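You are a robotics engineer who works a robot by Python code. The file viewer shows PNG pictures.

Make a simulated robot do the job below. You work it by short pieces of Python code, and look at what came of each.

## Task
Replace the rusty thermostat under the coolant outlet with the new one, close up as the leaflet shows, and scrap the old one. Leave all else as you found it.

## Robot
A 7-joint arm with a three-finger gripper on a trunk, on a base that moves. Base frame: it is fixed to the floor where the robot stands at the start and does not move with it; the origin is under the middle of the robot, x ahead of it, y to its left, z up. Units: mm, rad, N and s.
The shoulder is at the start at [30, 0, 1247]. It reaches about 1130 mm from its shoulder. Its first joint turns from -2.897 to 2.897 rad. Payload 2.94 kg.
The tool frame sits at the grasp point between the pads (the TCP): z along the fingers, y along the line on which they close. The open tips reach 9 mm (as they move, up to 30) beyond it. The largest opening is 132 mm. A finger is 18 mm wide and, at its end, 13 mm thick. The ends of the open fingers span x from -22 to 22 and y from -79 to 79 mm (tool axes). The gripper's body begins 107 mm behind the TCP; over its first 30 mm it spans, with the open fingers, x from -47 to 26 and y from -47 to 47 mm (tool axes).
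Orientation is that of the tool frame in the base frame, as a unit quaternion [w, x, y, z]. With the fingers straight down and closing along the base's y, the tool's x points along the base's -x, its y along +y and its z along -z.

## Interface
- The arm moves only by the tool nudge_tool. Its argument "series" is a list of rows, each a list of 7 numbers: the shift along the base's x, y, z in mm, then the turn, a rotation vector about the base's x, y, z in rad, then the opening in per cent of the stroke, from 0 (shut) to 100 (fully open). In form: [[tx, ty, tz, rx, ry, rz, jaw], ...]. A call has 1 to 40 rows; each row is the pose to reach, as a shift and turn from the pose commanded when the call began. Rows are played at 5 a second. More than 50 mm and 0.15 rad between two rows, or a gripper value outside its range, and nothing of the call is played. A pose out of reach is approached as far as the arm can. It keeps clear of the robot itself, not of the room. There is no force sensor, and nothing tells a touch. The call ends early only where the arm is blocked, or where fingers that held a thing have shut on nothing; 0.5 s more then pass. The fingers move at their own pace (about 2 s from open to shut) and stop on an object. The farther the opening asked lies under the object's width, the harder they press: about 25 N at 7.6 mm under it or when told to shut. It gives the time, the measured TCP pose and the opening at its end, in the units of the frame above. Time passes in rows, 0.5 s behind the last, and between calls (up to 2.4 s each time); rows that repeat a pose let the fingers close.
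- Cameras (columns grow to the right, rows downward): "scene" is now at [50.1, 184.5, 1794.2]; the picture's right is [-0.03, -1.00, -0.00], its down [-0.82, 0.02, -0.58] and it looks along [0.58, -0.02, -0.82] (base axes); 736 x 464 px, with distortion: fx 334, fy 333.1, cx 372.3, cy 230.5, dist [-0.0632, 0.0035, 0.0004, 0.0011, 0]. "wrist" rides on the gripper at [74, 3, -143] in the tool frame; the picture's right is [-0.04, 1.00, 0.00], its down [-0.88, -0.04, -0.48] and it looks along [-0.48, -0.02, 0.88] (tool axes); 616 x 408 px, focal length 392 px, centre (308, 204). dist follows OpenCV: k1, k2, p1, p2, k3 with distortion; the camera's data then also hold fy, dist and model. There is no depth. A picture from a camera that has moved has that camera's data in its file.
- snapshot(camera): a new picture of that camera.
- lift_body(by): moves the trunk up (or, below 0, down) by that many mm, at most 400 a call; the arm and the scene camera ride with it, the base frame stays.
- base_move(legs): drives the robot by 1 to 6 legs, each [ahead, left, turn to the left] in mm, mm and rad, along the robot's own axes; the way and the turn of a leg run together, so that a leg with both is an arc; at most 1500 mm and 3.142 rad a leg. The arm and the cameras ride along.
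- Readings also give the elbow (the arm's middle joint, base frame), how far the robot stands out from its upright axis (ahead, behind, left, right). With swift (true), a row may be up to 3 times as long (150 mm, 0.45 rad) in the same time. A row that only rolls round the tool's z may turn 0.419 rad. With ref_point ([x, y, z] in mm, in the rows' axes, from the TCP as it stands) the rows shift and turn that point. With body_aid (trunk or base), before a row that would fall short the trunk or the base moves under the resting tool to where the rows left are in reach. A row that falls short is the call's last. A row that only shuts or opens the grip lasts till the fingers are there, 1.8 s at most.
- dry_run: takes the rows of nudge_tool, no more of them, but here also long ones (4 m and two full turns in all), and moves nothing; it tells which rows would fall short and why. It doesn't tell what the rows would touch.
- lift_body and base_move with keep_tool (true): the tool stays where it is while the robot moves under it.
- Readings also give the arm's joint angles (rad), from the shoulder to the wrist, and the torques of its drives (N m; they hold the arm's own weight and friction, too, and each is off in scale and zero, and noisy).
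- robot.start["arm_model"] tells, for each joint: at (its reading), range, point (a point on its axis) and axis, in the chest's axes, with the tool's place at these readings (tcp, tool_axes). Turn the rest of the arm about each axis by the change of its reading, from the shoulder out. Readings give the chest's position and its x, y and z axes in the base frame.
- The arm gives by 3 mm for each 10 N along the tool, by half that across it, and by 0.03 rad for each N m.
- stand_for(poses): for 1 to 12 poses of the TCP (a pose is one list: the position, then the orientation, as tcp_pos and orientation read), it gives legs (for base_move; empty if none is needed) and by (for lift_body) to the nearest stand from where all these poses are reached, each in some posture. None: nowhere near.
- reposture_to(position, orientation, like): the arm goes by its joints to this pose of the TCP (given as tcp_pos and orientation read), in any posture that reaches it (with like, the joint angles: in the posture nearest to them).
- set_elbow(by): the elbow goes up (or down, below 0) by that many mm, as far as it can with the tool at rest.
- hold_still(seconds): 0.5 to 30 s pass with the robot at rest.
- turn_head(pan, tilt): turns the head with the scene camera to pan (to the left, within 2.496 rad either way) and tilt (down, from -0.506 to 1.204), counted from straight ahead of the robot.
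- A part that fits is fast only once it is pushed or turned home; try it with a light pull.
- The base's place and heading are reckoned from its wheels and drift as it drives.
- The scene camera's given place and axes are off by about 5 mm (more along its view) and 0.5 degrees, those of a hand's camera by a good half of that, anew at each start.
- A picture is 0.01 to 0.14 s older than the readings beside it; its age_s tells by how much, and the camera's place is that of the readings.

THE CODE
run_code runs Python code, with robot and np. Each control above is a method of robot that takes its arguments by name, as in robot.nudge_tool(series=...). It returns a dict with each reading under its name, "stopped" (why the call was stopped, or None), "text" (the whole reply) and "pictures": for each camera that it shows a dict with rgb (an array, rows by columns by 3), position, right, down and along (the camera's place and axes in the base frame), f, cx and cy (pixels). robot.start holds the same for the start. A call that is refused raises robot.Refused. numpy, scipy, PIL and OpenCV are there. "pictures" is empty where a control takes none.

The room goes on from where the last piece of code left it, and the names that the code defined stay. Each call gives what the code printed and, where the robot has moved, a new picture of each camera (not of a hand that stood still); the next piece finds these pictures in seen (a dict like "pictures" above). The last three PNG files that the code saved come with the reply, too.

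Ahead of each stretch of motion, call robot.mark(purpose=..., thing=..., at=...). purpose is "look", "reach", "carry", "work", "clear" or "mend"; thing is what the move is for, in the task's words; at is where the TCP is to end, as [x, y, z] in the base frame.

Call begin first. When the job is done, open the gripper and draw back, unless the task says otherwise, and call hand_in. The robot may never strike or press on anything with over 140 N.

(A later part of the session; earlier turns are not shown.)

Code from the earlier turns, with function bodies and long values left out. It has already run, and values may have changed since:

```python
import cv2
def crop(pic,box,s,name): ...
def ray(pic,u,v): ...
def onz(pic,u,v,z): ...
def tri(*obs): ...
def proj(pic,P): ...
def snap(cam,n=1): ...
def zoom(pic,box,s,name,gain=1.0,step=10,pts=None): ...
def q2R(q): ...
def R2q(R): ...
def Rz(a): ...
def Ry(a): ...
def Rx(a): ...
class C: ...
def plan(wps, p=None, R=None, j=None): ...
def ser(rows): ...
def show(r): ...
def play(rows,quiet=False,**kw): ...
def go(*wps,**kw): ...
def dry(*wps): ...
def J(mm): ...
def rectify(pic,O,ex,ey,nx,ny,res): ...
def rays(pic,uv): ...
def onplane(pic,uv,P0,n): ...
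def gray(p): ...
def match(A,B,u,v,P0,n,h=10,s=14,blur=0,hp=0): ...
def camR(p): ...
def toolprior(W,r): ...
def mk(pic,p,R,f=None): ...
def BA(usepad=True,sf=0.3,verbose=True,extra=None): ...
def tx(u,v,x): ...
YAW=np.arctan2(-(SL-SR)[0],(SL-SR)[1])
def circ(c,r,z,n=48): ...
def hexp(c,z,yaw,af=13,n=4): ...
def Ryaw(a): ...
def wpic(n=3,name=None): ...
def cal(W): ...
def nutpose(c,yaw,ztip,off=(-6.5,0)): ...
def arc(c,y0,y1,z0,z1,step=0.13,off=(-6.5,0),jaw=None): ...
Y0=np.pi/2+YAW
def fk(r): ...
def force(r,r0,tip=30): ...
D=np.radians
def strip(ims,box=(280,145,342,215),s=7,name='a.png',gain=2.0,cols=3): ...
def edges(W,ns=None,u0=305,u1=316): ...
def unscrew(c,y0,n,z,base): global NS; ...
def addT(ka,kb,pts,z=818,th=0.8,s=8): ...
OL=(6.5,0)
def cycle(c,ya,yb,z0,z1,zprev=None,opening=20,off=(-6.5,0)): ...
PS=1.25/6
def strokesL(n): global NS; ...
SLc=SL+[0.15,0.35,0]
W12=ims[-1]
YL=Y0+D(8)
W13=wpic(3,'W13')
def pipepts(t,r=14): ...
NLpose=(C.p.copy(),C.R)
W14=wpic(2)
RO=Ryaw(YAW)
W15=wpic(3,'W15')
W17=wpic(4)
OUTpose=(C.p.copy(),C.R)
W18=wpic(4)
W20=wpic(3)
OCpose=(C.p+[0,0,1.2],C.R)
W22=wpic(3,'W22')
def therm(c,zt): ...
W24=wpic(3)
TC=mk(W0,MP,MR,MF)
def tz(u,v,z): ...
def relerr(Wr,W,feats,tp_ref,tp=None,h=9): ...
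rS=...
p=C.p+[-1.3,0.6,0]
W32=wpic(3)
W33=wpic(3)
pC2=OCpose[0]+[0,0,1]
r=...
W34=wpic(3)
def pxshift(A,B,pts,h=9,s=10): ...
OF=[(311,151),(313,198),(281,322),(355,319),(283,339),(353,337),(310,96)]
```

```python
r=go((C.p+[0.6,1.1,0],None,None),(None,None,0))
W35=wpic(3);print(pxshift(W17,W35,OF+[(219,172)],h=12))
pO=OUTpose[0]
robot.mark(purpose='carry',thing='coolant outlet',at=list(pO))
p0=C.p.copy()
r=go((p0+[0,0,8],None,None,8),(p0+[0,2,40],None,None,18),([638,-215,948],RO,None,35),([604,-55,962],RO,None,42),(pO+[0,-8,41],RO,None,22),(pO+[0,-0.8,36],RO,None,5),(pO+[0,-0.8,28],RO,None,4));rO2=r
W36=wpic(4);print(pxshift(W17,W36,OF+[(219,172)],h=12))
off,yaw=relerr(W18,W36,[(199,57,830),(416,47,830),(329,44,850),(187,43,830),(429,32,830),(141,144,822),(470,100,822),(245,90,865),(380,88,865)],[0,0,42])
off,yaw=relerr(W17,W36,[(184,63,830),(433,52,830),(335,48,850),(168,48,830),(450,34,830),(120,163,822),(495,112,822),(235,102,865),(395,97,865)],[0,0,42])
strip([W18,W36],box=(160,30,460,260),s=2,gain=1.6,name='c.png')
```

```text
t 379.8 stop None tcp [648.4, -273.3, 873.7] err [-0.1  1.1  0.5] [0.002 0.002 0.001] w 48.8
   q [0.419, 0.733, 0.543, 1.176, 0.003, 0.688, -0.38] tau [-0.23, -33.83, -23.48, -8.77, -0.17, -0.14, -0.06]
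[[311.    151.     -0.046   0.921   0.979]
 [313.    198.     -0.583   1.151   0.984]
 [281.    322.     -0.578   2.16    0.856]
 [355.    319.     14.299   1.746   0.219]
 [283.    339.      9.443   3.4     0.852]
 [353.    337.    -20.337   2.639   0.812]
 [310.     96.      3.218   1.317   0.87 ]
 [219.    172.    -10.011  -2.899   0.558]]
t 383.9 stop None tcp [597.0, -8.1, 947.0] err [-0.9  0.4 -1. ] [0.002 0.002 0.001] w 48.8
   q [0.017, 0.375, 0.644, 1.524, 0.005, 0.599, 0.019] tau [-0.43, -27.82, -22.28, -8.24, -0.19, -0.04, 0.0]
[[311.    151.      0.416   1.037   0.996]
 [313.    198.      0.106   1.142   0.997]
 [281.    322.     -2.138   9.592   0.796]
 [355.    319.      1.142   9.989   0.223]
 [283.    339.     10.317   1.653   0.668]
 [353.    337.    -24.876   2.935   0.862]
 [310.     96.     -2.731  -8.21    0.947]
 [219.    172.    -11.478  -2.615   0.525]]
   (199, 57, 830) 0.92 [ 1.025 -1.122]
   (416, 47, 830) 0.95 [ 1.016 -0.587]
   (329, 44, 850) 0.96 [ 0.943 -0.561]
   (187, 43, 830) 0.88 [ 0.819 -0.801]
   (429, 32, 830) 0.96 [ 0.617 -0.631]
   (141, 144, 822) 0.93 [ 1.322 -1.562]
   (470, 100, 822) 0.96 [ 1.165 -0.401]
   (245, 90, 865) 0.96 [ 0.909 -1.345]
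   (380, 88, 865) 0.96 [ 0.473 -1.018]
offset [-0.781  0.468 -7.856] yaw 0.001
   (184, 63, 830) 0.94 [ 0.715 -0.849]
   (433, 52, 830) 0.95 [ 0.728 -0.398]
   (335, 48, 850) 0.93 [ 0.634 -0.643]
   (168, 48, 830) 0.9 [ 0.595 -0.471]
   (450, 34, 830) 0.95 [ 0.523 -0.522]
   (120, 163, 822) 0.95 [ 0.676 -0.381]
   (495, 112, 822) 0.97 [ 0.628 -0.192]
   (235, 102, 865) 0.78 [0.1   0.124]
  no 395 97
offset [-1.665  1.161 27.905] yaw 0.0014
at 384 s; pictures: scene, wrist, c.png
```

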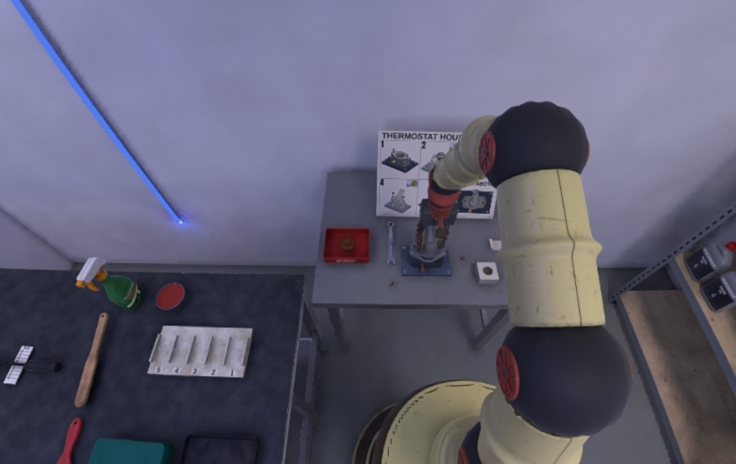

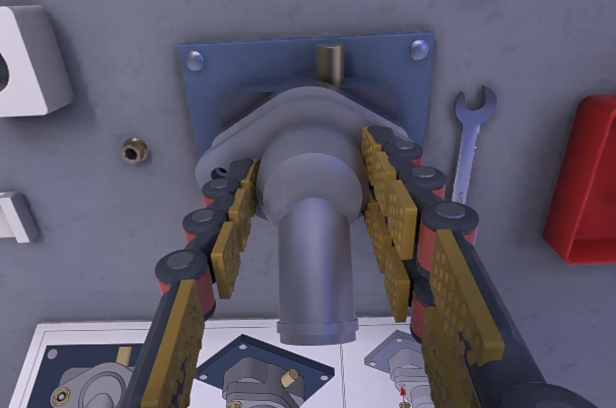

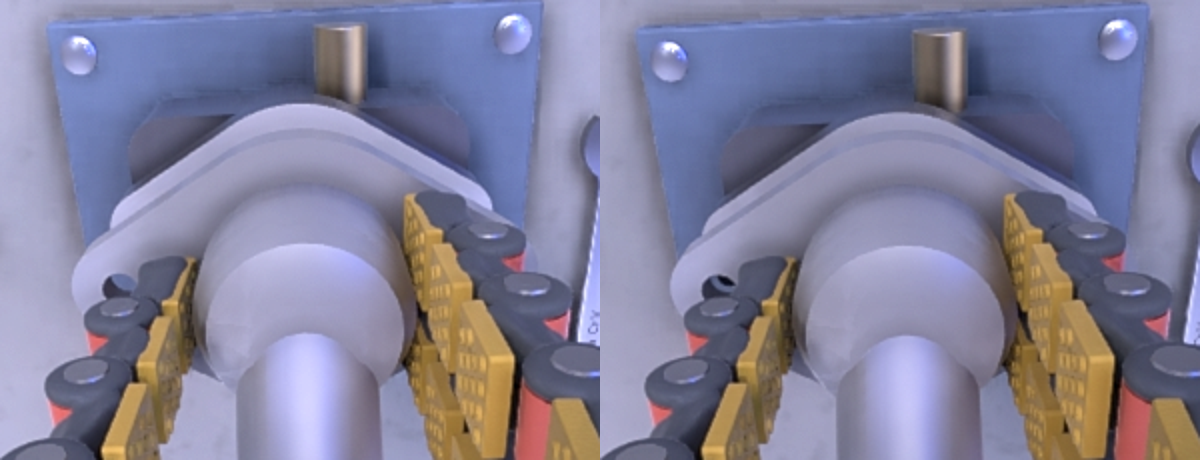

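```python
FO=[(184,63,830),(433,52,830),(335,48,850),(168,48,830),(450,34,830),(120,163,822),(495,112,822)]
p=C.p+[1.1,-0.9,-2.5]
r=go((p,None,None,1.5),([p[0],p[1],936],None,None,2));F=force(r,rO2);print(F)
W37=wpic(3);off,yaw=relerr(W17,W37,FO,[0,0,42])
if F[2]<5:
    r=go(([p[0],p[1],917.5],None,None,3.2));F=force(r,rO2);print(F)
W38=wpic(3);off,yaw=relerr(W17,W38,FO,[0,0,42])
strip([W17,W38],box=(180,70,440,260),s=3,gain=1.6,name='c.png')
```

```text
t 385.7 stop None tcp [599.6, -7.6, 937.7] err [0.6 1.8 1.7] [0.    0.004 0.001] w 48.8
   q [0.017, 0.396, 0.649, 1.51, 0.003, 0.586, 0.021] tau [0.48, -28.88, -21.72, -7.75, -0.07, -0.12, -0.13]
[0.118 0.474 0.191]
   (184, 63, 830) 0.97 [ 1.12  -0.335]
   (433, 52, 830) 0.98 [ 0.982 -0.05 ]
   (335, 48, 850) 0.92 [ 0.97  -0.257]
   (168, 48, 830) 0.9 [ 0.987 -0.773]
   (450, 34, 830) 0.96 [1.011 0.112]
   (120, 163, 822) 0.95 [ 1.382 -0.084]
   (495, 112, 822) 0.96 [ 1.035 -0.031]
offset [ 0.218  1.159 16.968] yaw 0.0018
t 387.1 stop None tcp [599.0, -8.4, 919.7] err [0.  1.  2.2] [0.002 0.002 0.001] w 48.8
   q [0.019, 0.424, 0.66, 1.497, 0.005, 0.559, 0.017] tau [0.41, -26.56, -20.39, -7.48, 0.17, -0.5, -0.22]
[-1.227 -0.231  4.75 ]
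   (184, 63, 830) 0.93 [0.805 0.276]
   (433, 52, 830) 0.96 [0.709 0.629]
   (335, 48, 850) 0.91 [0.896 0.647]
   (168, 48, 830) 0.9 [0.963 0.469]
   (450, 34, 830) 0.96 [0.656 0.575]
   (120, 163, 822) 0.95 [0.976 0.481]
   (495, 112, 822) 1.0 [0.674 0.679]
offset [ 0.314  0.12  -0.322] yaw 0.001
at 387 s; pictures: scene, wrist, c.png
```

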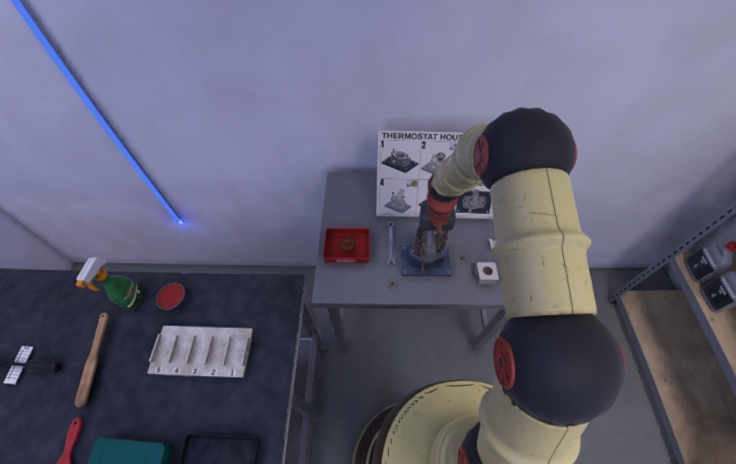

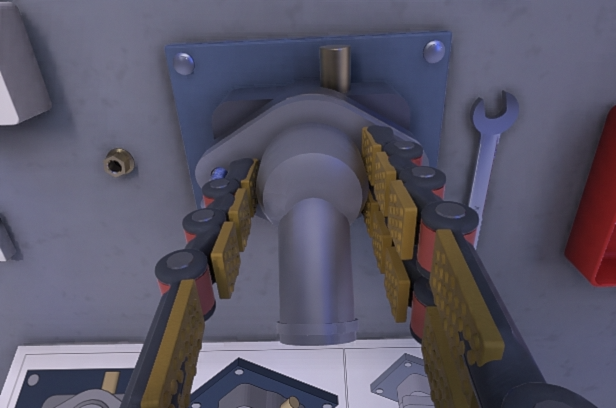

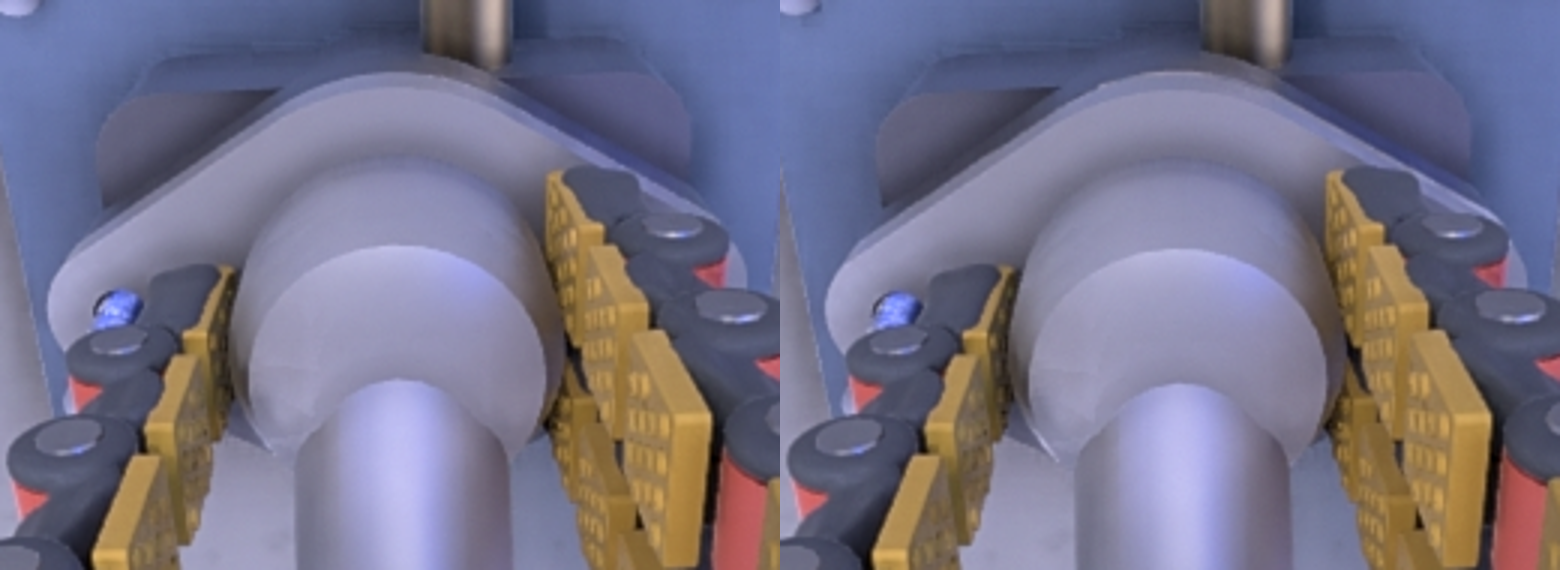

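```python
robot.mark(purpose='work',thing='coolant outlet',at=[C.p[0]-0.7,C.p[1],919])
r=go((C.p+[-0.8,0,0.8],None,None),(C.p+[-0.8,0,-2.5],None,None,1.2));print(force(r,rO2))
W39=wpic(3)
robot.mark(purpose='clear',thing='coolant outlet',at=[C.p[0],C.p[1],937])
r=go((C.p+[0,0.5,4],None,None),(None,None,J(54)),([C.p[0],C.p[1]+1,937],None,None,7))
W40=wpic(4)
strip([W17,W39,W15,W40],box=(180,70,440,240),s=3,gain=1.6,name='c.png',cols=2)
off,yaw=relerr(W15,W40,[(188,61,830),(422,50,830),(329,46,850),(173,46,830),(438,34,830)],[0,0,42])
off,yaw=relerr(W15,W40,[(309,141,914),(310,184,914),(281,300,944),(349,298,944),(205,152,886),(308,92,886)],[0,0,42])
```

```text
t 388.0 stop None tcp [596.7, -9.4, 920.3] err [-1.5  0.   5.3] [ 0.002 -0.     0.001] w 48.8
   q [0.019, 0.422, 0.661, 1.499, 0.005, 0.555, 0.017] tau [-1.06, -24.65, -18.69, -5.4, -0.46, 0.12, 0.11]
[0.959 0.185 6.474]
t 389.8 stop None tcp [599.8, -8.3, 938.8] err [1.6 0.1 1.8] [ 0.002 -0.     0.001] w 54.2
   q [0.016, 0.393, 0.648, 1.511, 0.003, 0.586, 0.023] tau [-0.43, -26.46, -21.28, -7.42, -0.23, 0.07, -0.01]
   (188, 61, 830) 0.95 [0.416 0.176]
   (422, 50, 830) 0.95 [0.717 0.316]
   (329, 46, 850) 0.95 [ 0.521 -0.017]
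   (173, 46, 830) 0.91 [ 0.553 -0.516]
   (438, 34, 830) 0.94 [0.534 0.256]
offset [ 1.806 -0.384  3.199] yaw 0.0002
   (309, 141, 914) 0.99 [-0.015 -0.278]
   (310, 184, 914) 0.99 [-0.077 -0.25 ]
   (281, 300, 944) 0.94 [ 0.048 -0.59 ]
   (349, 298, 944) 0.87 [-0.044 -0.449]
   (205, 152, 886) 0.99 [-0.512  0.067]
   (308, 92, 886) 0.99 [ 0.047 -0.55 ]
offset [2.446 0.001 3.199] yaw 0.0037
at 390 s; pictures: scene, wrist, c.png
```

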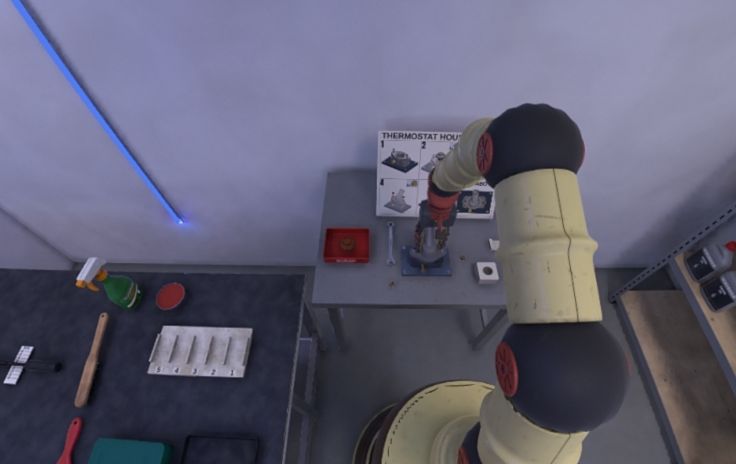

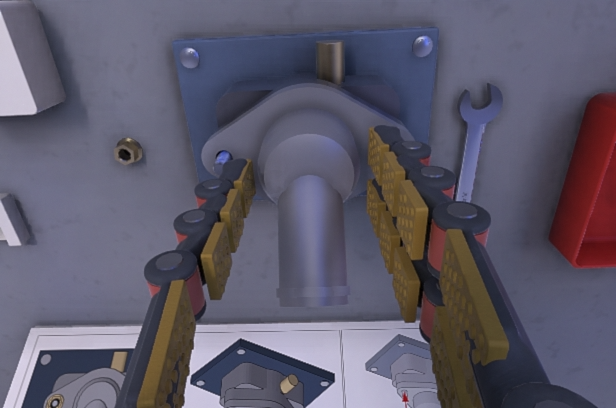

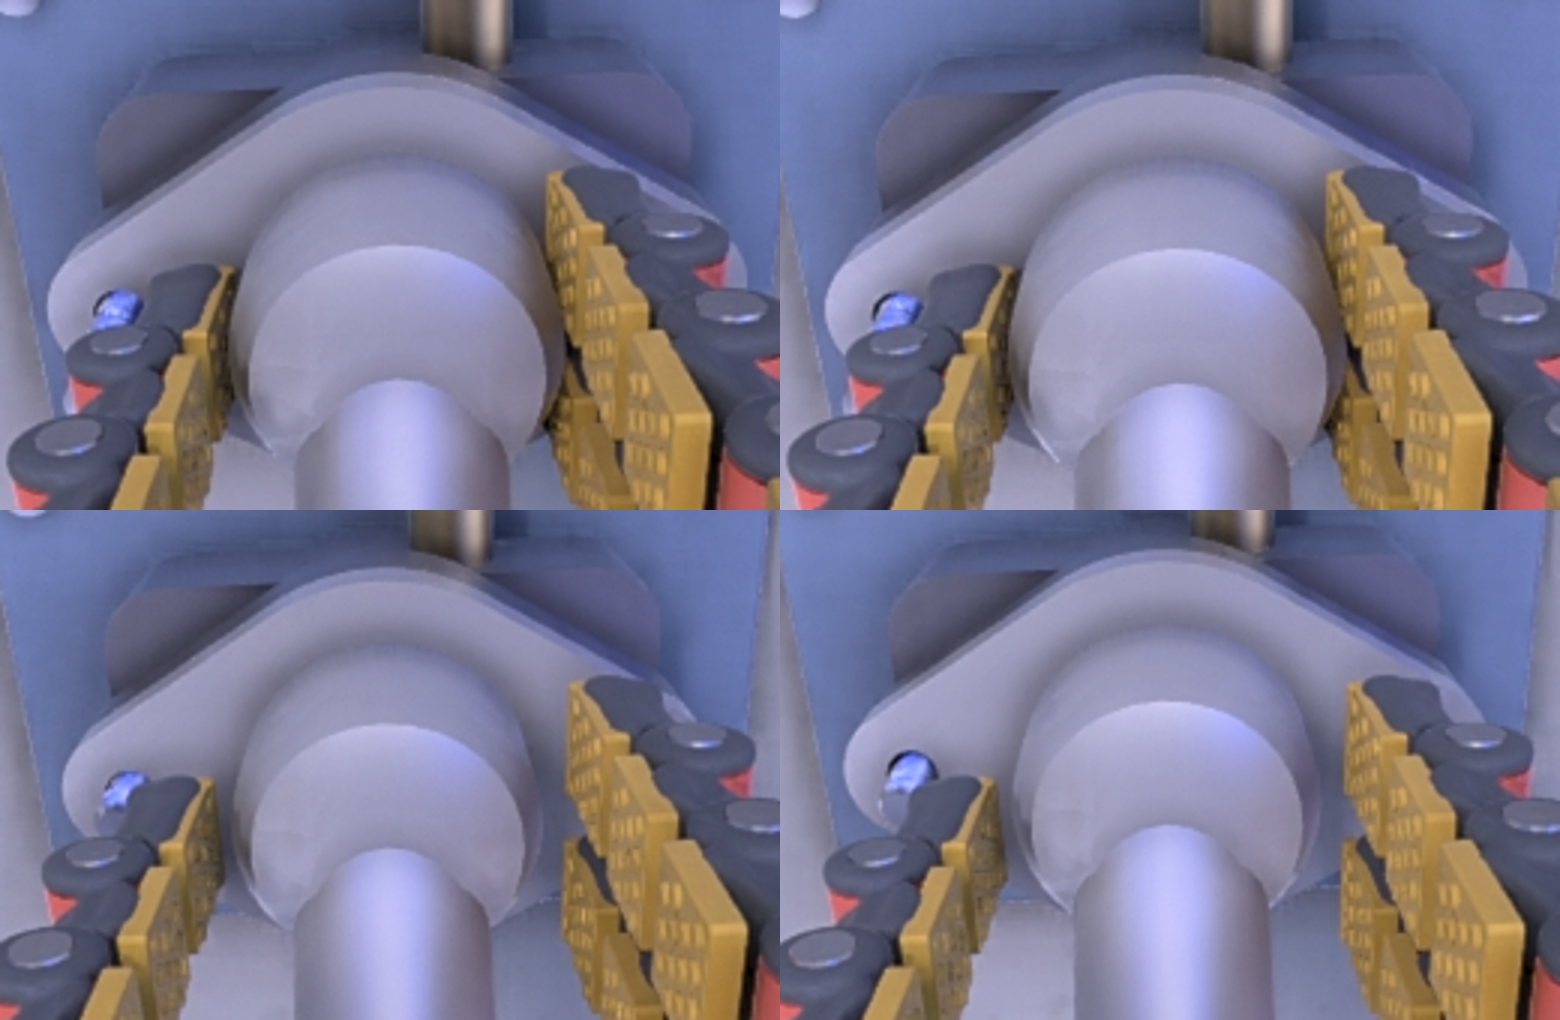

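```python
pn=NLpose[0]+[0,0,1.8]
robot.mark(purpose='reach',thing='left nut',at=list(pn))
r=go(([596,-8,955],RO,None,18),([560,0,972],Ryaw(YAW+D(12)),J(48),30),([530,65,955],Ryaw(YL-D(40)),J(30),40),(pn+[0,-3,45],Ryaw(YL-D(5)),J(23),30),(pn+[0,0,16],Ryaw(YL),None,15),(pn,None,None,6));rn=r
W41=wpic(3)
strip([W13,W14,W41],box=(275,125,345,195),name='c.png')
```

```text
t 394.3 stop None tcp [519.1, 111.2, 851.3] err [-0.3 -0.3 -1.1] [-0.     0.003  0.003] w 24.8
   q [-0.223, 0.415, 0.777, 1.592, 0.002, 0.356, -1.447] tau [-0.67, -26.18, -18.47, -4.57, -0.18, -0.06, -0.05]
at 394 s; pictures: scene, wrist, c.png
```

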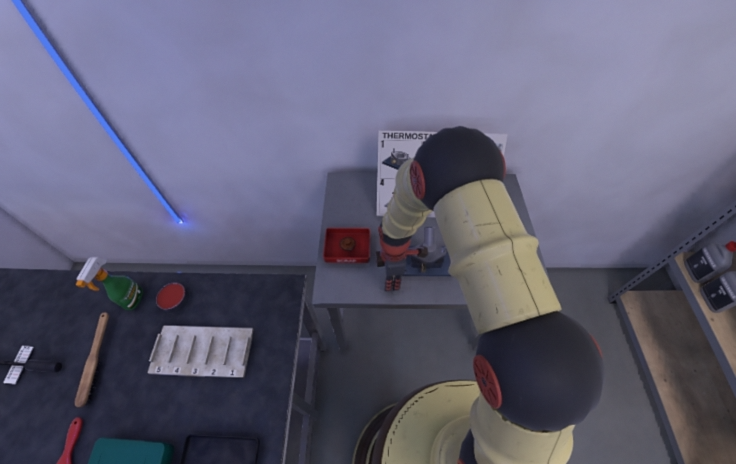

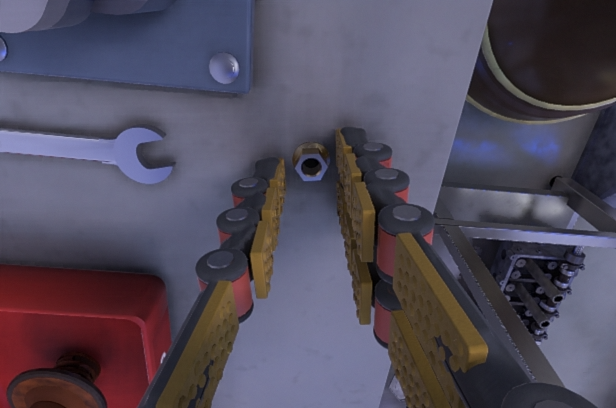

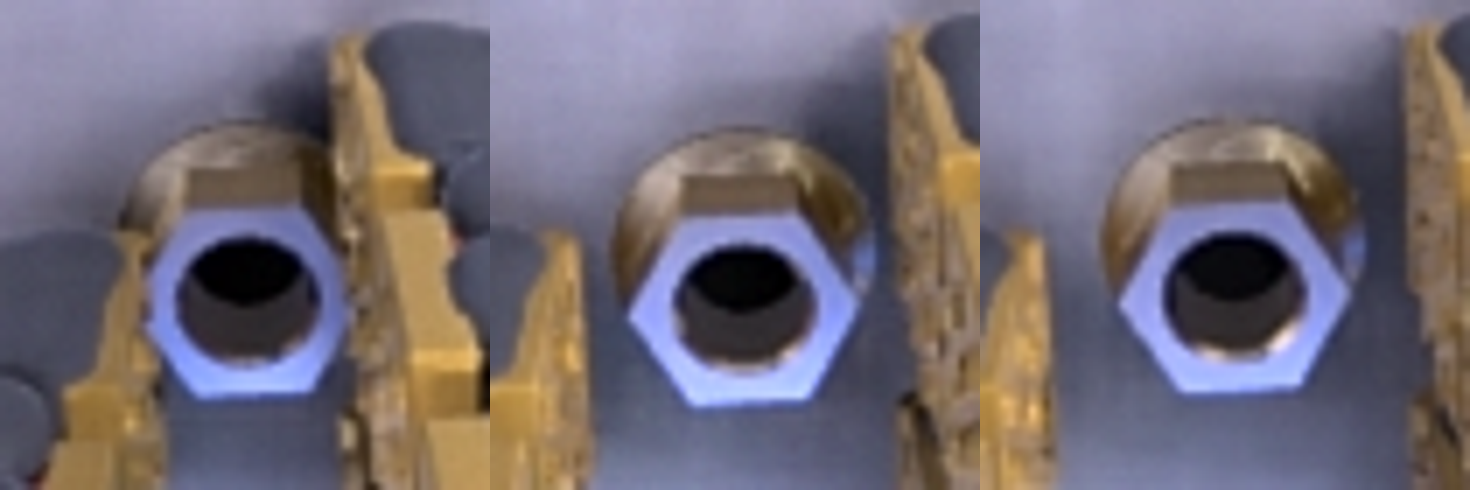

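```python
r=go((C.p+[-0.3,0,0.6],None,None),(None,None,0));W42=wpic(3)
pe,R=nutpose(SLc,YL,907,OL)
robot.mark(purpose='carry',thing='left nut',at=list(pe-[0,0,10]))
r=go((C.p+[0,0,20],None,None,10),([522,108,915],R,None,25),([560,82,950],R,None,30),(pe+[-4,4,13],R,None,26),(pe+[0,0,7],R,None,10),(pe,R,None,4));rL2=r
W43=wpic(4)
FL=[(236,153,830),(92,193,824),(403,84,850),(224,163,830),(46,246,824),(150,303,856)]
print(pxshift(W12,W43,[(310,152)],h=8,s=5))
off,yaw=relerr(W12,W43,FL,[6.5,0,33])
strip([W12,W42,W43],box=(275,125,345,195),name='c.png')
```

```text
t 395.4 stop None tcp [520.5, 112.8, 852.0] err [ 1.4  1.3 -1. ] [-0.001  0.001  0.001] w 12.7
   q [-0.223, 0.417, 0.775, 1.59, -0.002, 0.358, -1.443] tau [-0.52, -25.61, -19.07, -4.72, -0.17, -0.03, -0.08]
t 398.1 stop None tcp [601.0, 43.4, 936.4] err [ 1.8 -0.3 -0.6] [-0.001  0.001  0.001] w 12.7
   q [-0.075, 0.403, 0.646, 1.501, -0.002, 0.59, -1.592] tau [-0.4, -28.08, -21.01, -7.35, -0.25, -0.1, -0.08]
[[310.    152.     -0.181  -0.238   0.729]]
   (236, 153, 830) 0.94 [ 0.871 -0.723]
   (92, 193, 824) 0.96 [ 0.755 -1.273]
   (403, 84, 850) 0.9 [ 0.389 -0.132]
   (224, 163, 830) 0.96 [ 0.805 -0.589]
   (46, 246, 824) 0.98 [ 0.882 -1.573]
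   (150, 303, 856) 0.96 [ 0.992 -1.56 ]
offset [1.089 1.701 7.058] yaw 0.0014
at 398 s; pictures: scene, wrist, c.png
```

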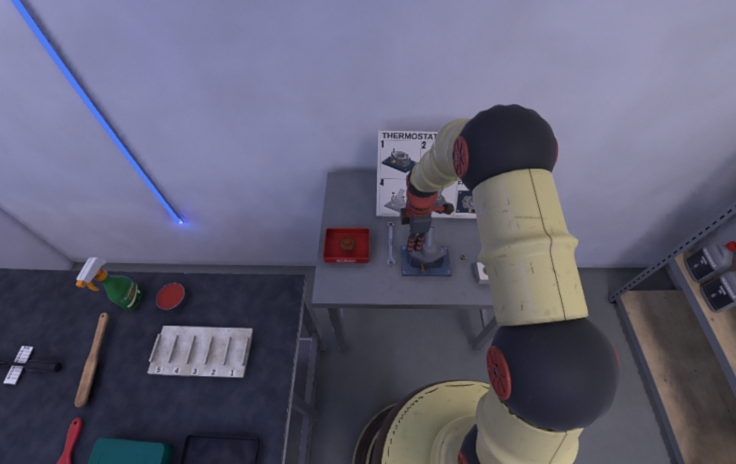

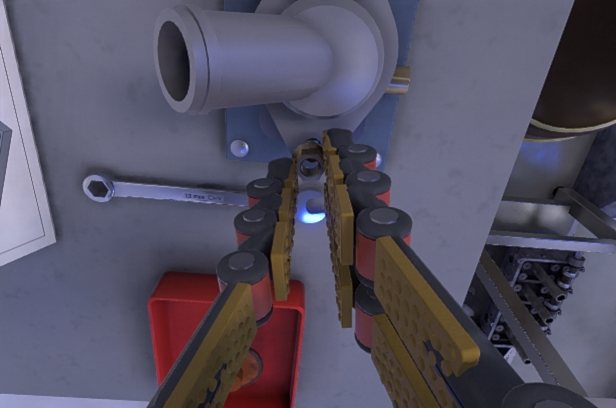

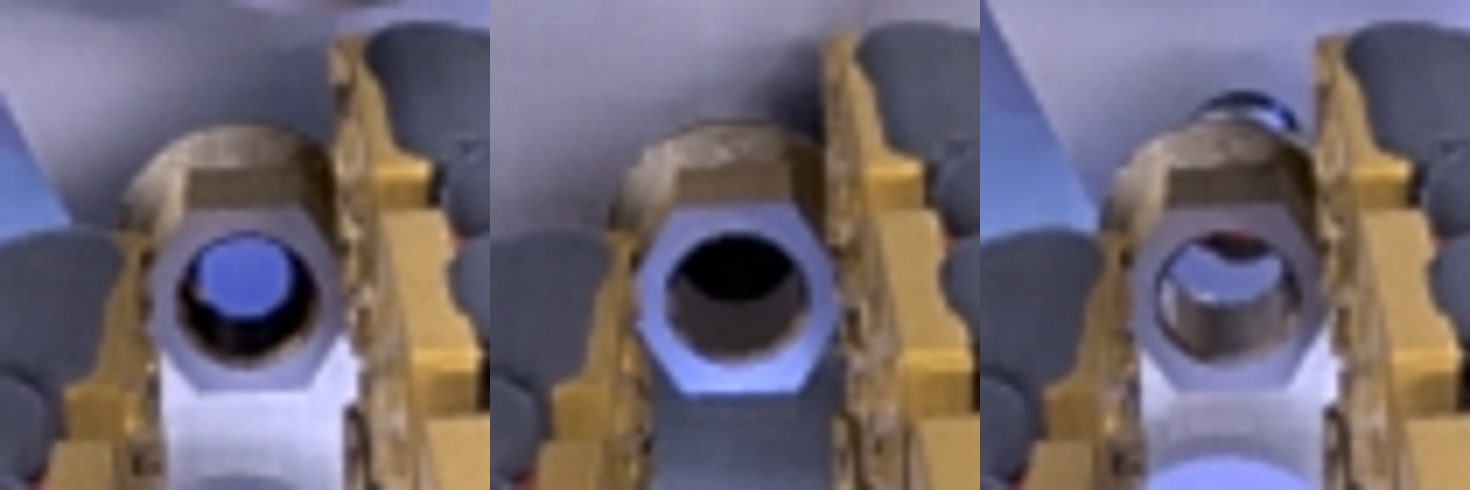

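```python
p=C.p+[-0.9,-1.0,-1.2]
r=go((p,None,None,1),([p[0],p[1],930],None,None,1.5));F=force(r,rL2);print(F);W44=wpic(3)
if F[2]<5:
    r=go(([p[0]+0.3,p[1]+0.3,925.8],None,None,1.5));F=force(r,rL2);print(F)
W45=wpic(3)
strip([W12,W44,W45],box=(275,125,345,195),name='c.png')
```

```text
t 399.3 stop None tcp [597.8, 42.4, 934.2] err [-0.5 -0.3  4.2] [-0.001  0.001  0.003] w 12.7
   q [-0.073, 0.403, 0.651, 1.504, -0.003, 0.581, -1.592] tau [-0.34, -23.07, -17.71, -6.44, -0.29, -0.42, -0.06]
[-1.432  0.102  8.557]
at 399 s; pictures: scene, wrist, c.png
```

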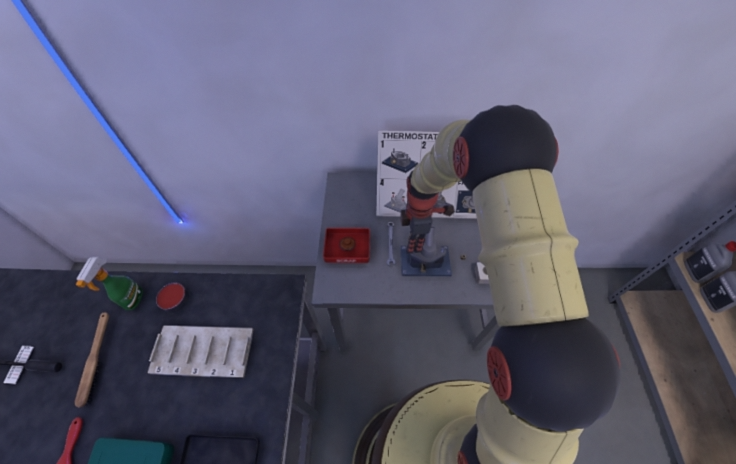

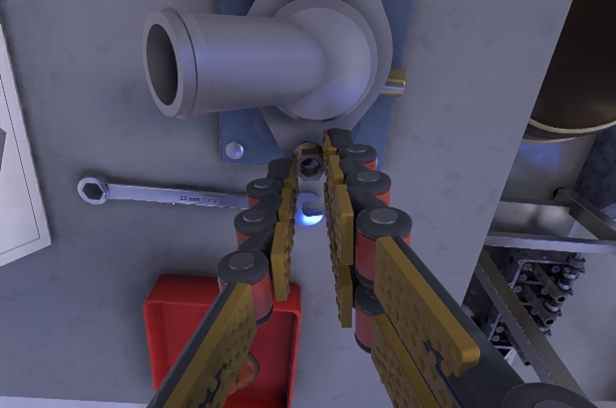

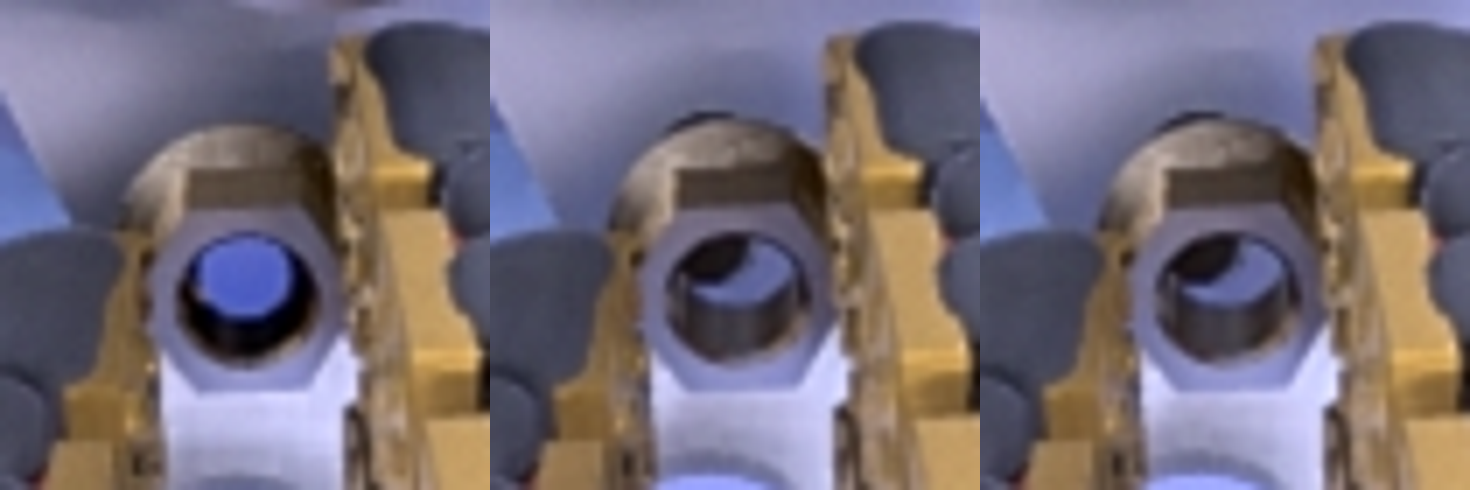

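```python
off,yaw=relerr(W12,W45,FL[:4],[6.5,0,33])
zoom(W45,(285,135,335,185),18,'a.png',2.2,5,pts=proj(TC,np.r_[circ([6.6,0],3.1,34,24),circ([6.6,0],4.5,24,24),circ([6.6,0],4.5,47.5,24)]))
print(tz(310,167.7,24),tz(305.5,159.5,34))
```

```text
(236, 153, 830) 0.95 [ 0.733 -1.519]
   (92, 193, 824) 0.96 [ 0.819 -2.083]
   (403, 84, 850) 0.96 [ 0.685 -1.094]
   (224, 163, 830) 0.96 [ 0.675 -1.433]
offset [-1.971  0.369  5.181] yaw 0.0013
[ 5.987  0.4   24.   ] [ 6.135 -1.689 34.   ]
at 399 s; pictures: a.png
```

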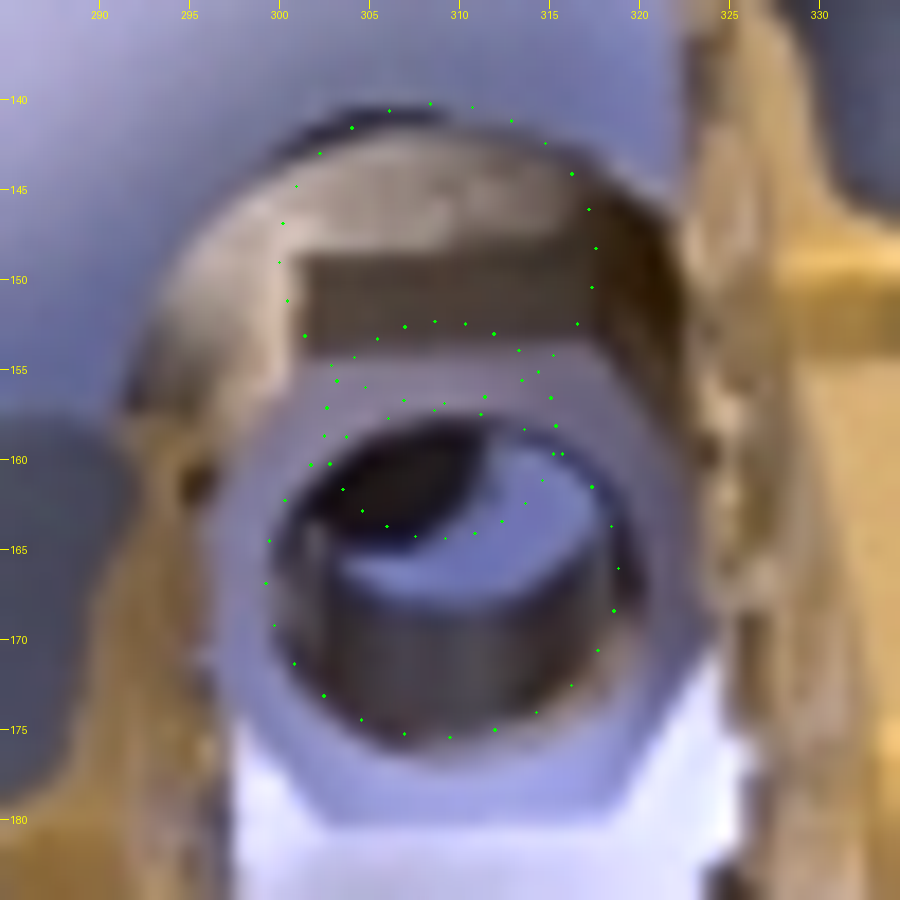

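```python
robot.mark(purpose='mend',thing='left nut',at=[C.p[0]+1.5,C.p[1],927])
p=C.p.copy()
r=go(([p[0],p[1],933.5],None,None),([p[0]+1.5,p[1]+0.2,933.5],None,None,0.8),([p[0]+1.5,p[1]+0.2,931],None,None,1.3));F=force(r,rL2);print(F);W46=wpic(3)
if F[2]<3.5 and r['tcp_pos'][2]<933:
    r=go(([C.p[0],C.p[1],925.8],None,None,1.8));F=force(r,rL2);print(F)
W47=wpic(3);off,yaw=relerr(W12,W47,FL[:4],[6.5,0,33])
strip([W12,W46,W47],box=(275,125,345,195),name='c.png')
```

```text
t 400.4 stop None tcp [599.9, 43.2, 930.8] err [ 0.1  0.3 -0.2] [-0.001  0.001  0.001] w 12.7
   q [-0.075, 0.408, 0.651, 1.501, -0.002, 0.579, -1.592] tau [-0.09, -26.5, -20.33, -7.21, -0.02, 0.21, -0.12]
[ 0.68  -0.337  0.882]
t 401.3 stop None tcp [600.3, 42.5, 925.2] err [ 0.5 -0.4 -0.6] [-0.001  0.001  0.001] w 12.7
   q [-0.073, 0.415, 0.654, 1.497, -0.002, 0.572, -1.593] tau [-0.23, -27.52, -19.99, -5.39, -0.29, 0.32, -0.08]
[1.79  0.409 0.655]
   (236, 153, 830) 0.96 [ 0.875 -1.319]
   (92, 193, 824) 0.98 [ 0.38  -2.182]
   (403, 84, 850) 0.95 [ 1.061 -0.468]
   (224, 163, 830) 0.97 [ 0.808 -1.211]
offset [ 0.001  0.712 -2.715] yaw 0.0015
at 401 s; pictures: scene, wrist, c.png
```

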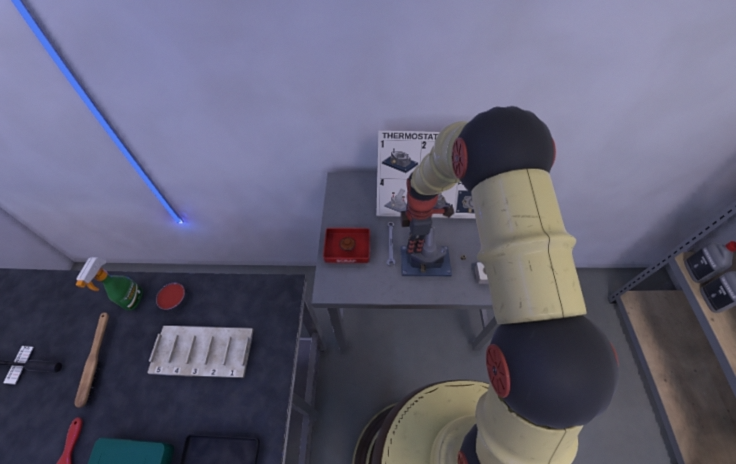

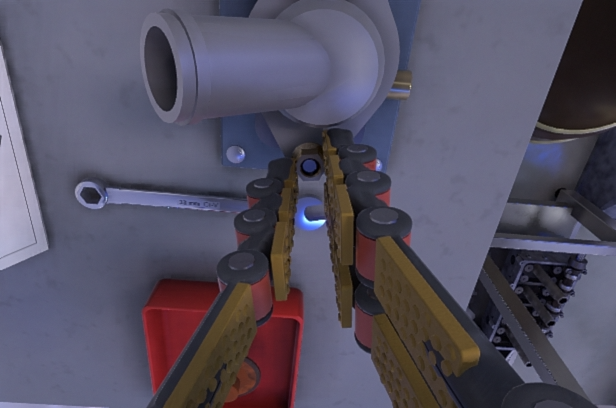

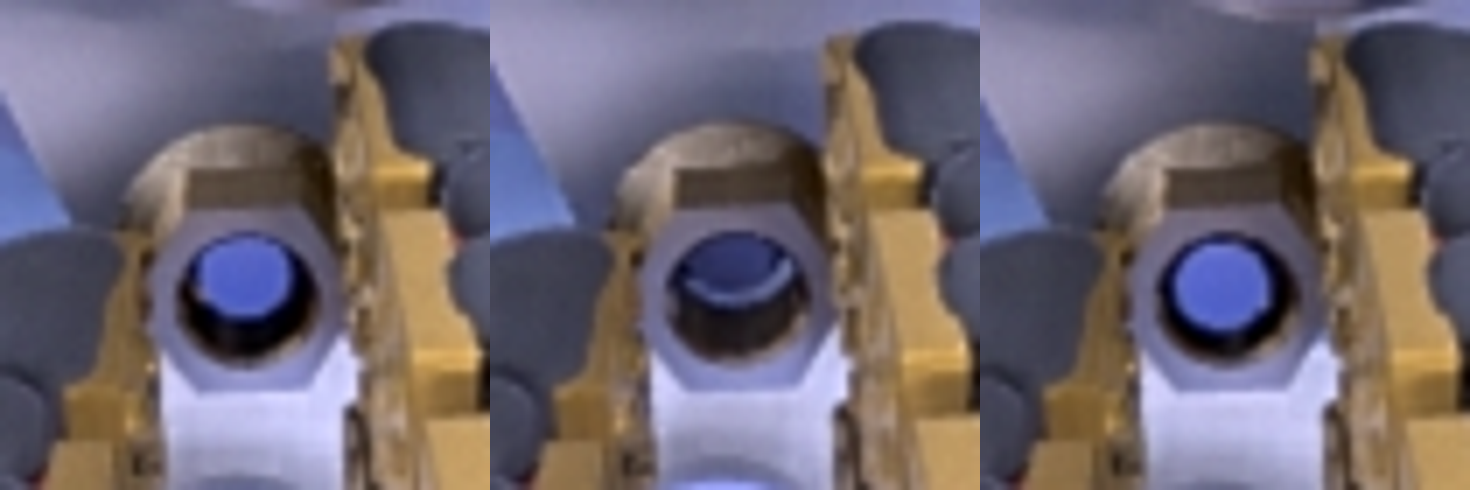

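```python
SLc=SLc+[0.3,-0.4,0]
robot.mark(purpose='work',thing='left nut',at=list(nutpose(SLc,Y0-D(52),891,OL)[0]))
r=go((nutpose(SLc,YL,894.7,OL)[0],None,None),*arc(SLc,YL,Y0-D(52),894.7,894.2,0.1497,OL));print(force(r,rL2));Wa=wpic(3)
r=go(*cycle(SLc,YL,Y0-D(52),896,895.2,zprev=895.5,off=OL),(nutpose(SLc,Y0-D(52),898.2,OL)[0],None,None));print(force(r,rL2));Wb=wpic(3)
strip([W47,Wa,Wb],box=(275,125,345,195),name='c.png')
```

```text
t 403.2 stop None tcp [604.4, 39.6, 927.0] err [-1.  -1.   2.8] [-0.006  0.006 -0.   ] w 13.2
   q [-0.072, 0.433, 0.648, 1.477, -0.007, 0.586, -0.545] tau [-0.73, -24.41, -18.99, -6.19, -0.07, -0.57, -0.1]
[-1.389 -0.899  6.795]
t 408.6 stop None tcp [605.6, 41.1, 925.9] err [ 0.2  0.5 -2.3] [-0.003 -0.003 -0.   ] w 13.2
   q [-0.07, 0.421, 0.653, 1.485, -0.005, 0.574, -0.546] tau [1.26, -29.3, -21.12, -5.87, -0.45, 1.14, -0.12]
[ 4.073  2.392 -4.817]
at 409 s; pictures: scene, wrist, c.png
```

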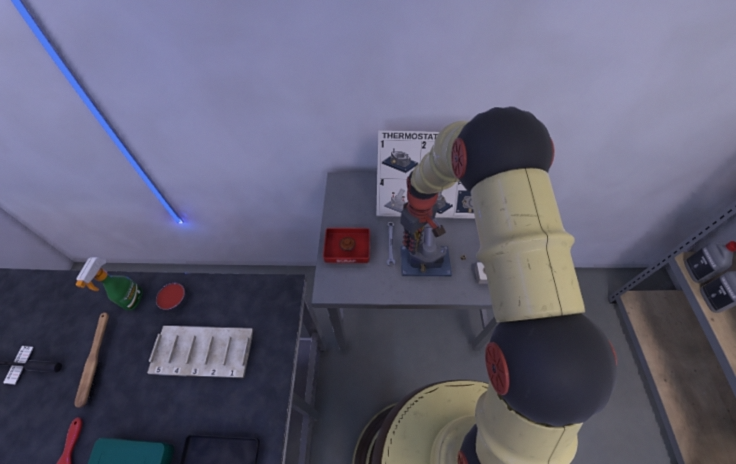

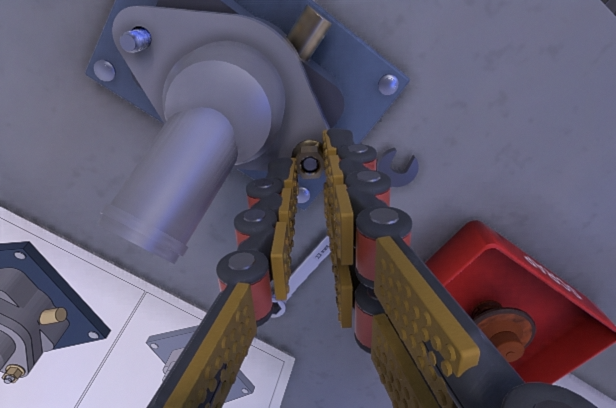

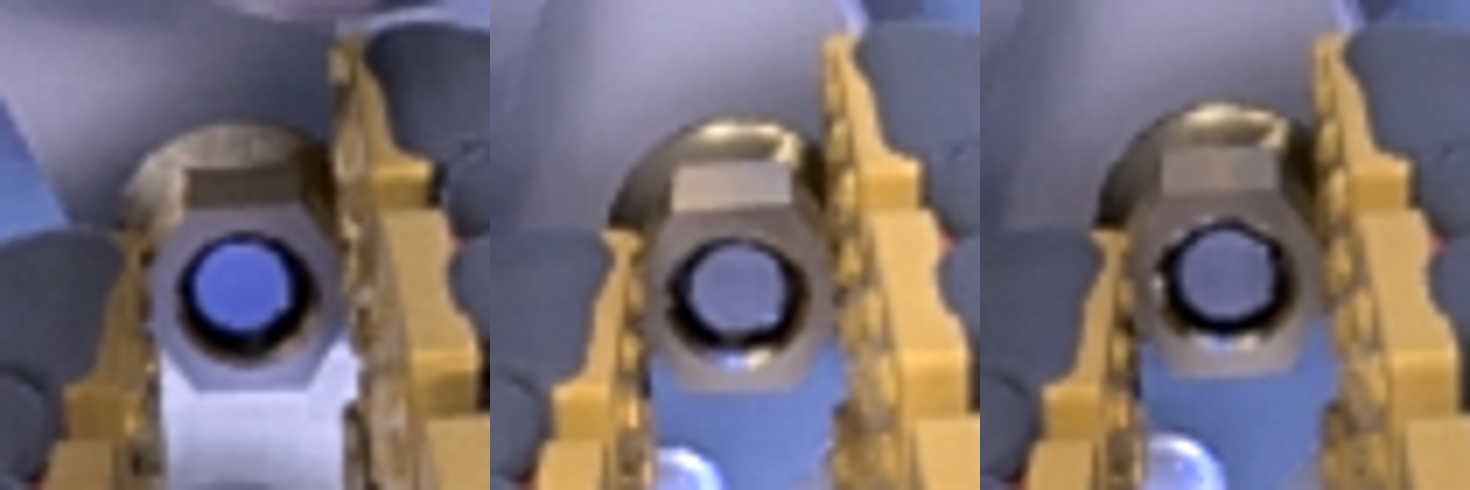

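```python
NS=2;ims=[]
def screw(c,ya,yb,off,n,base,per=2):
    global NS
    for i in range(n//per):
        w=[]
        for k in range(per):
            z=max(890.9,896.9-PS*NS);w+=cycle(c,ya,yb,z,z-PS-0.2,off=off);NS+=1
        r=go(*w,quiet=True);W=wpic(2);ims.append(W);F=force(r,base)
        print(NS,r['time'],r['gripper_width'],F,'tau7',r['joint torques'][6],np.round(np.array(r['tcp_pos'])-C.p,1),round((q2R(r['orientation'])*C.R.inv()).as_rotvec()[2],3))
        if r['stopped'] or abs(r['gripper_width']-13)>0.8 or np.abs(F).max()>10 or abs(r['joint torques'][6]+0.09)>0.25: break
screw(SLc,YL,Y0-D(52),OL,26,rL2)
strip(ims[-11::2],box=(275,125,345,195),name='c.png')
```

```text
4 418.3 13.2 [3.052 0.127 0.977] tau7 -0.03 [0.1 0.5 0.5] -0.0
6 427.9 13.2 [ 3.774  1.817 -2.512] tau7 -0.13 [-0.7  0.5  0.1] 0.002
8 437.8 13.2 [ 1.155 -1.09  -1.449] tau7 -0.02 [ 0.6  0.1 -1.1] -0.0
10 447.6 13.2 [ 4.991  3.165 -2.052] tau7 -0.07 [2.3 0.9 1. ] -0.0
12 457.2 13.2 [1.59  1.089 1.798] tau7 -0.16 [2.  0.6 1.5] 0.004
14 467.5 13.2 [ 1.391 -2.319 -1.395] tau7 -0.1 [ 0.8 -0.5 -0.2] 0.002
16 477.6 13.2 [ 1.722 -1.163  1.431] tau7 -0.19 [ 2.4  1.  -2.1] 0.004
18 487.4 13.2 [ 1.834 -0.8    3.674] tau7 -0.1 [-0.3 -0.6  0.8] 0.006
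20 497.9 13.2 [ 3.539 -0.376 -1.849] tau7 -0.1 [-0.1  0.4 -0.4] 0.002
22 508.0 13.2 [ 4.064 -0.705 -1.543] tau7 -0.01 [0.8 1.1 0.4] -0.0
24 517.7 13.2 [ 1.769 -1.415 -1.521] tau7 -0.14 [ 0.2 -0.6 -0.7] -0.0
26 527.6 13.2 [0.717 3.437 1.379] tau7 -0.15 [ 1.3  0.8 -0.4] -0.003
28 537.4 13.2 [1.194 2.33  3.471] tau7 -0.09 [ 1.3 -0.1  2.3] 0.004
at 537 s; pictures: scene, wrist, c.png
```

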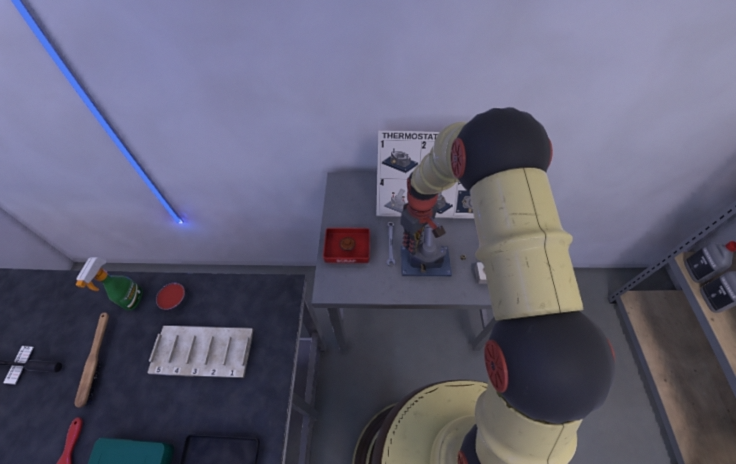

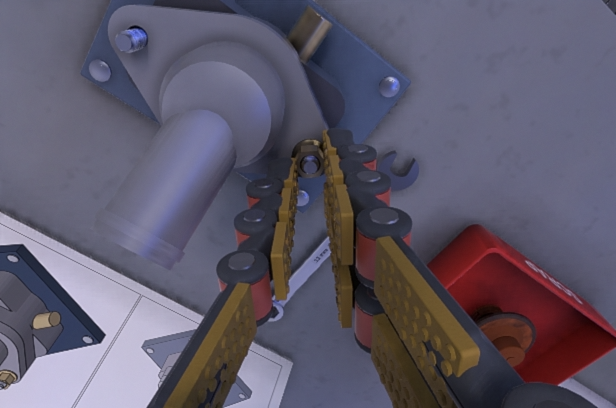

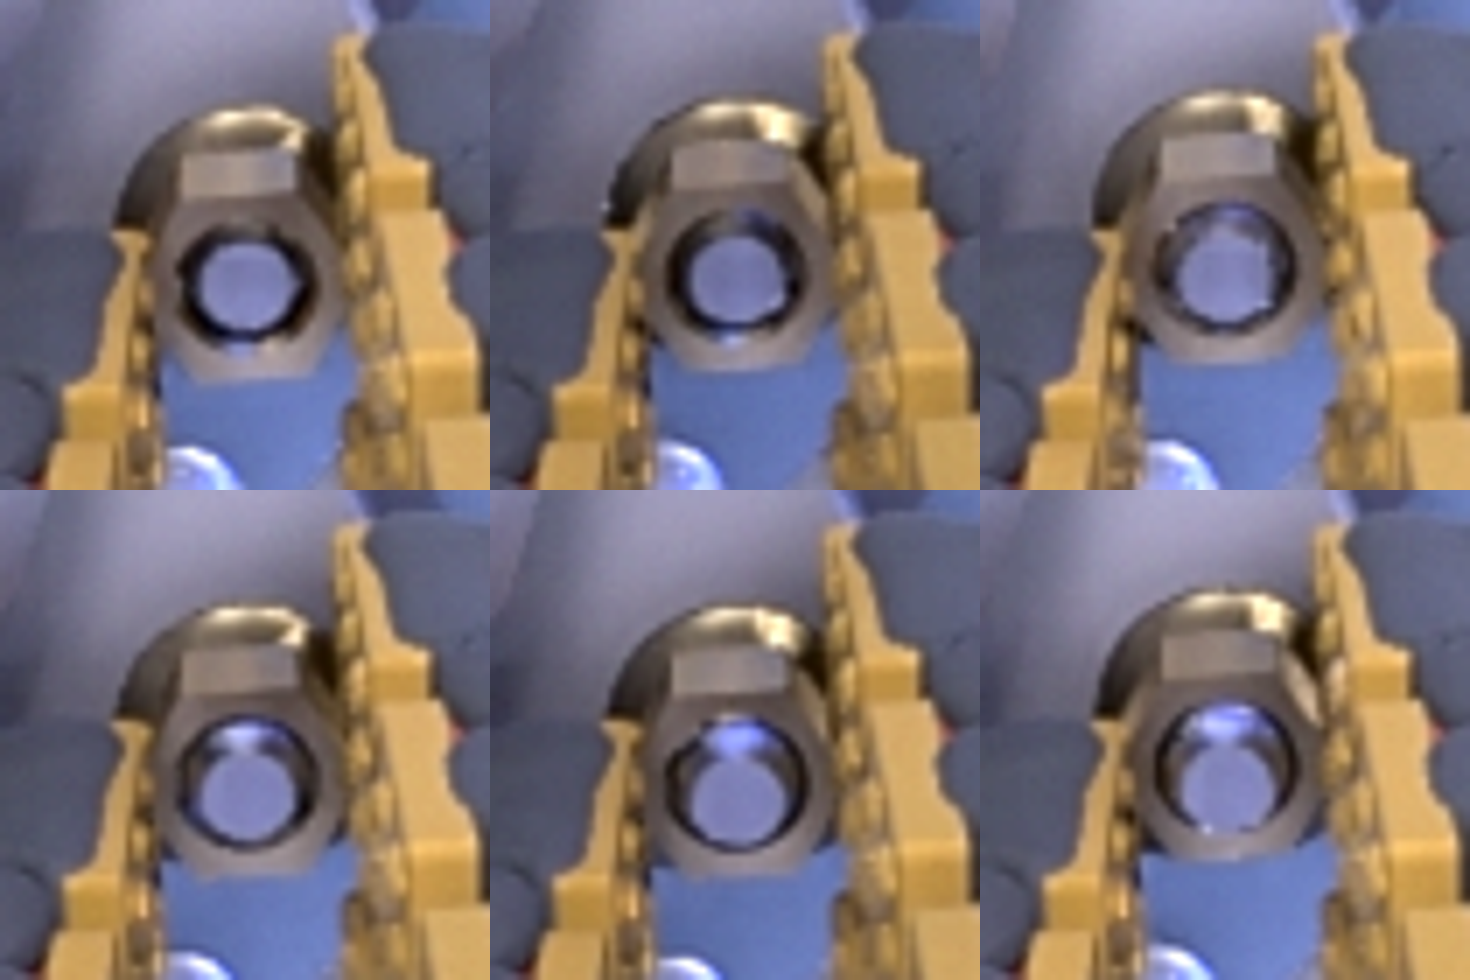

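```python
OL2=(5.9,0)
screw(SLc,YL,Y0-D(52),OL2,2,rL2,per=1)
if abs(C.r['gripper_width']-13)<0.8:
    w=[(None,None,J(20))]+arc(SLc,Y0-D(52),YL,890.7,890.7,0.1497,OL2)+[(None,None,0)]+arc(SLc,YL,YL-D(25),890.7,890.4,0.11,OL2)
    r=go(*w);print(force(r,rL2));ims.append(wpic(3))
strip(ims[-3:],box=(275,125,345,195),name='c.png')
```

```text
29 542.4 13.2 [ 1.493 -2.199  1.912] tau7 -0.04 [-0.1  0.8  0.5] 0.002
30 547.5 13.2 [ 1.25  -4.565 -0.823] tau7 0.02 [-0.4  0.4  0.5] 0.002
t 552.1 stop None tcp [601.0, 41.9, 920.2] err [-1.1 -0.5 -0.2] [ 0.003 -0.005  0.014] w 14.1
   q [-0.07, 0.426, 0.656, 1.494, 0.01, 0.557, -1.185] tau [1.8, -25.19, -18.84, -5.32, -0.23, 0.86, 0.17]
[2.802 2.221 1.734]
at 552 s; pictures: scene, wrist, c.png
```

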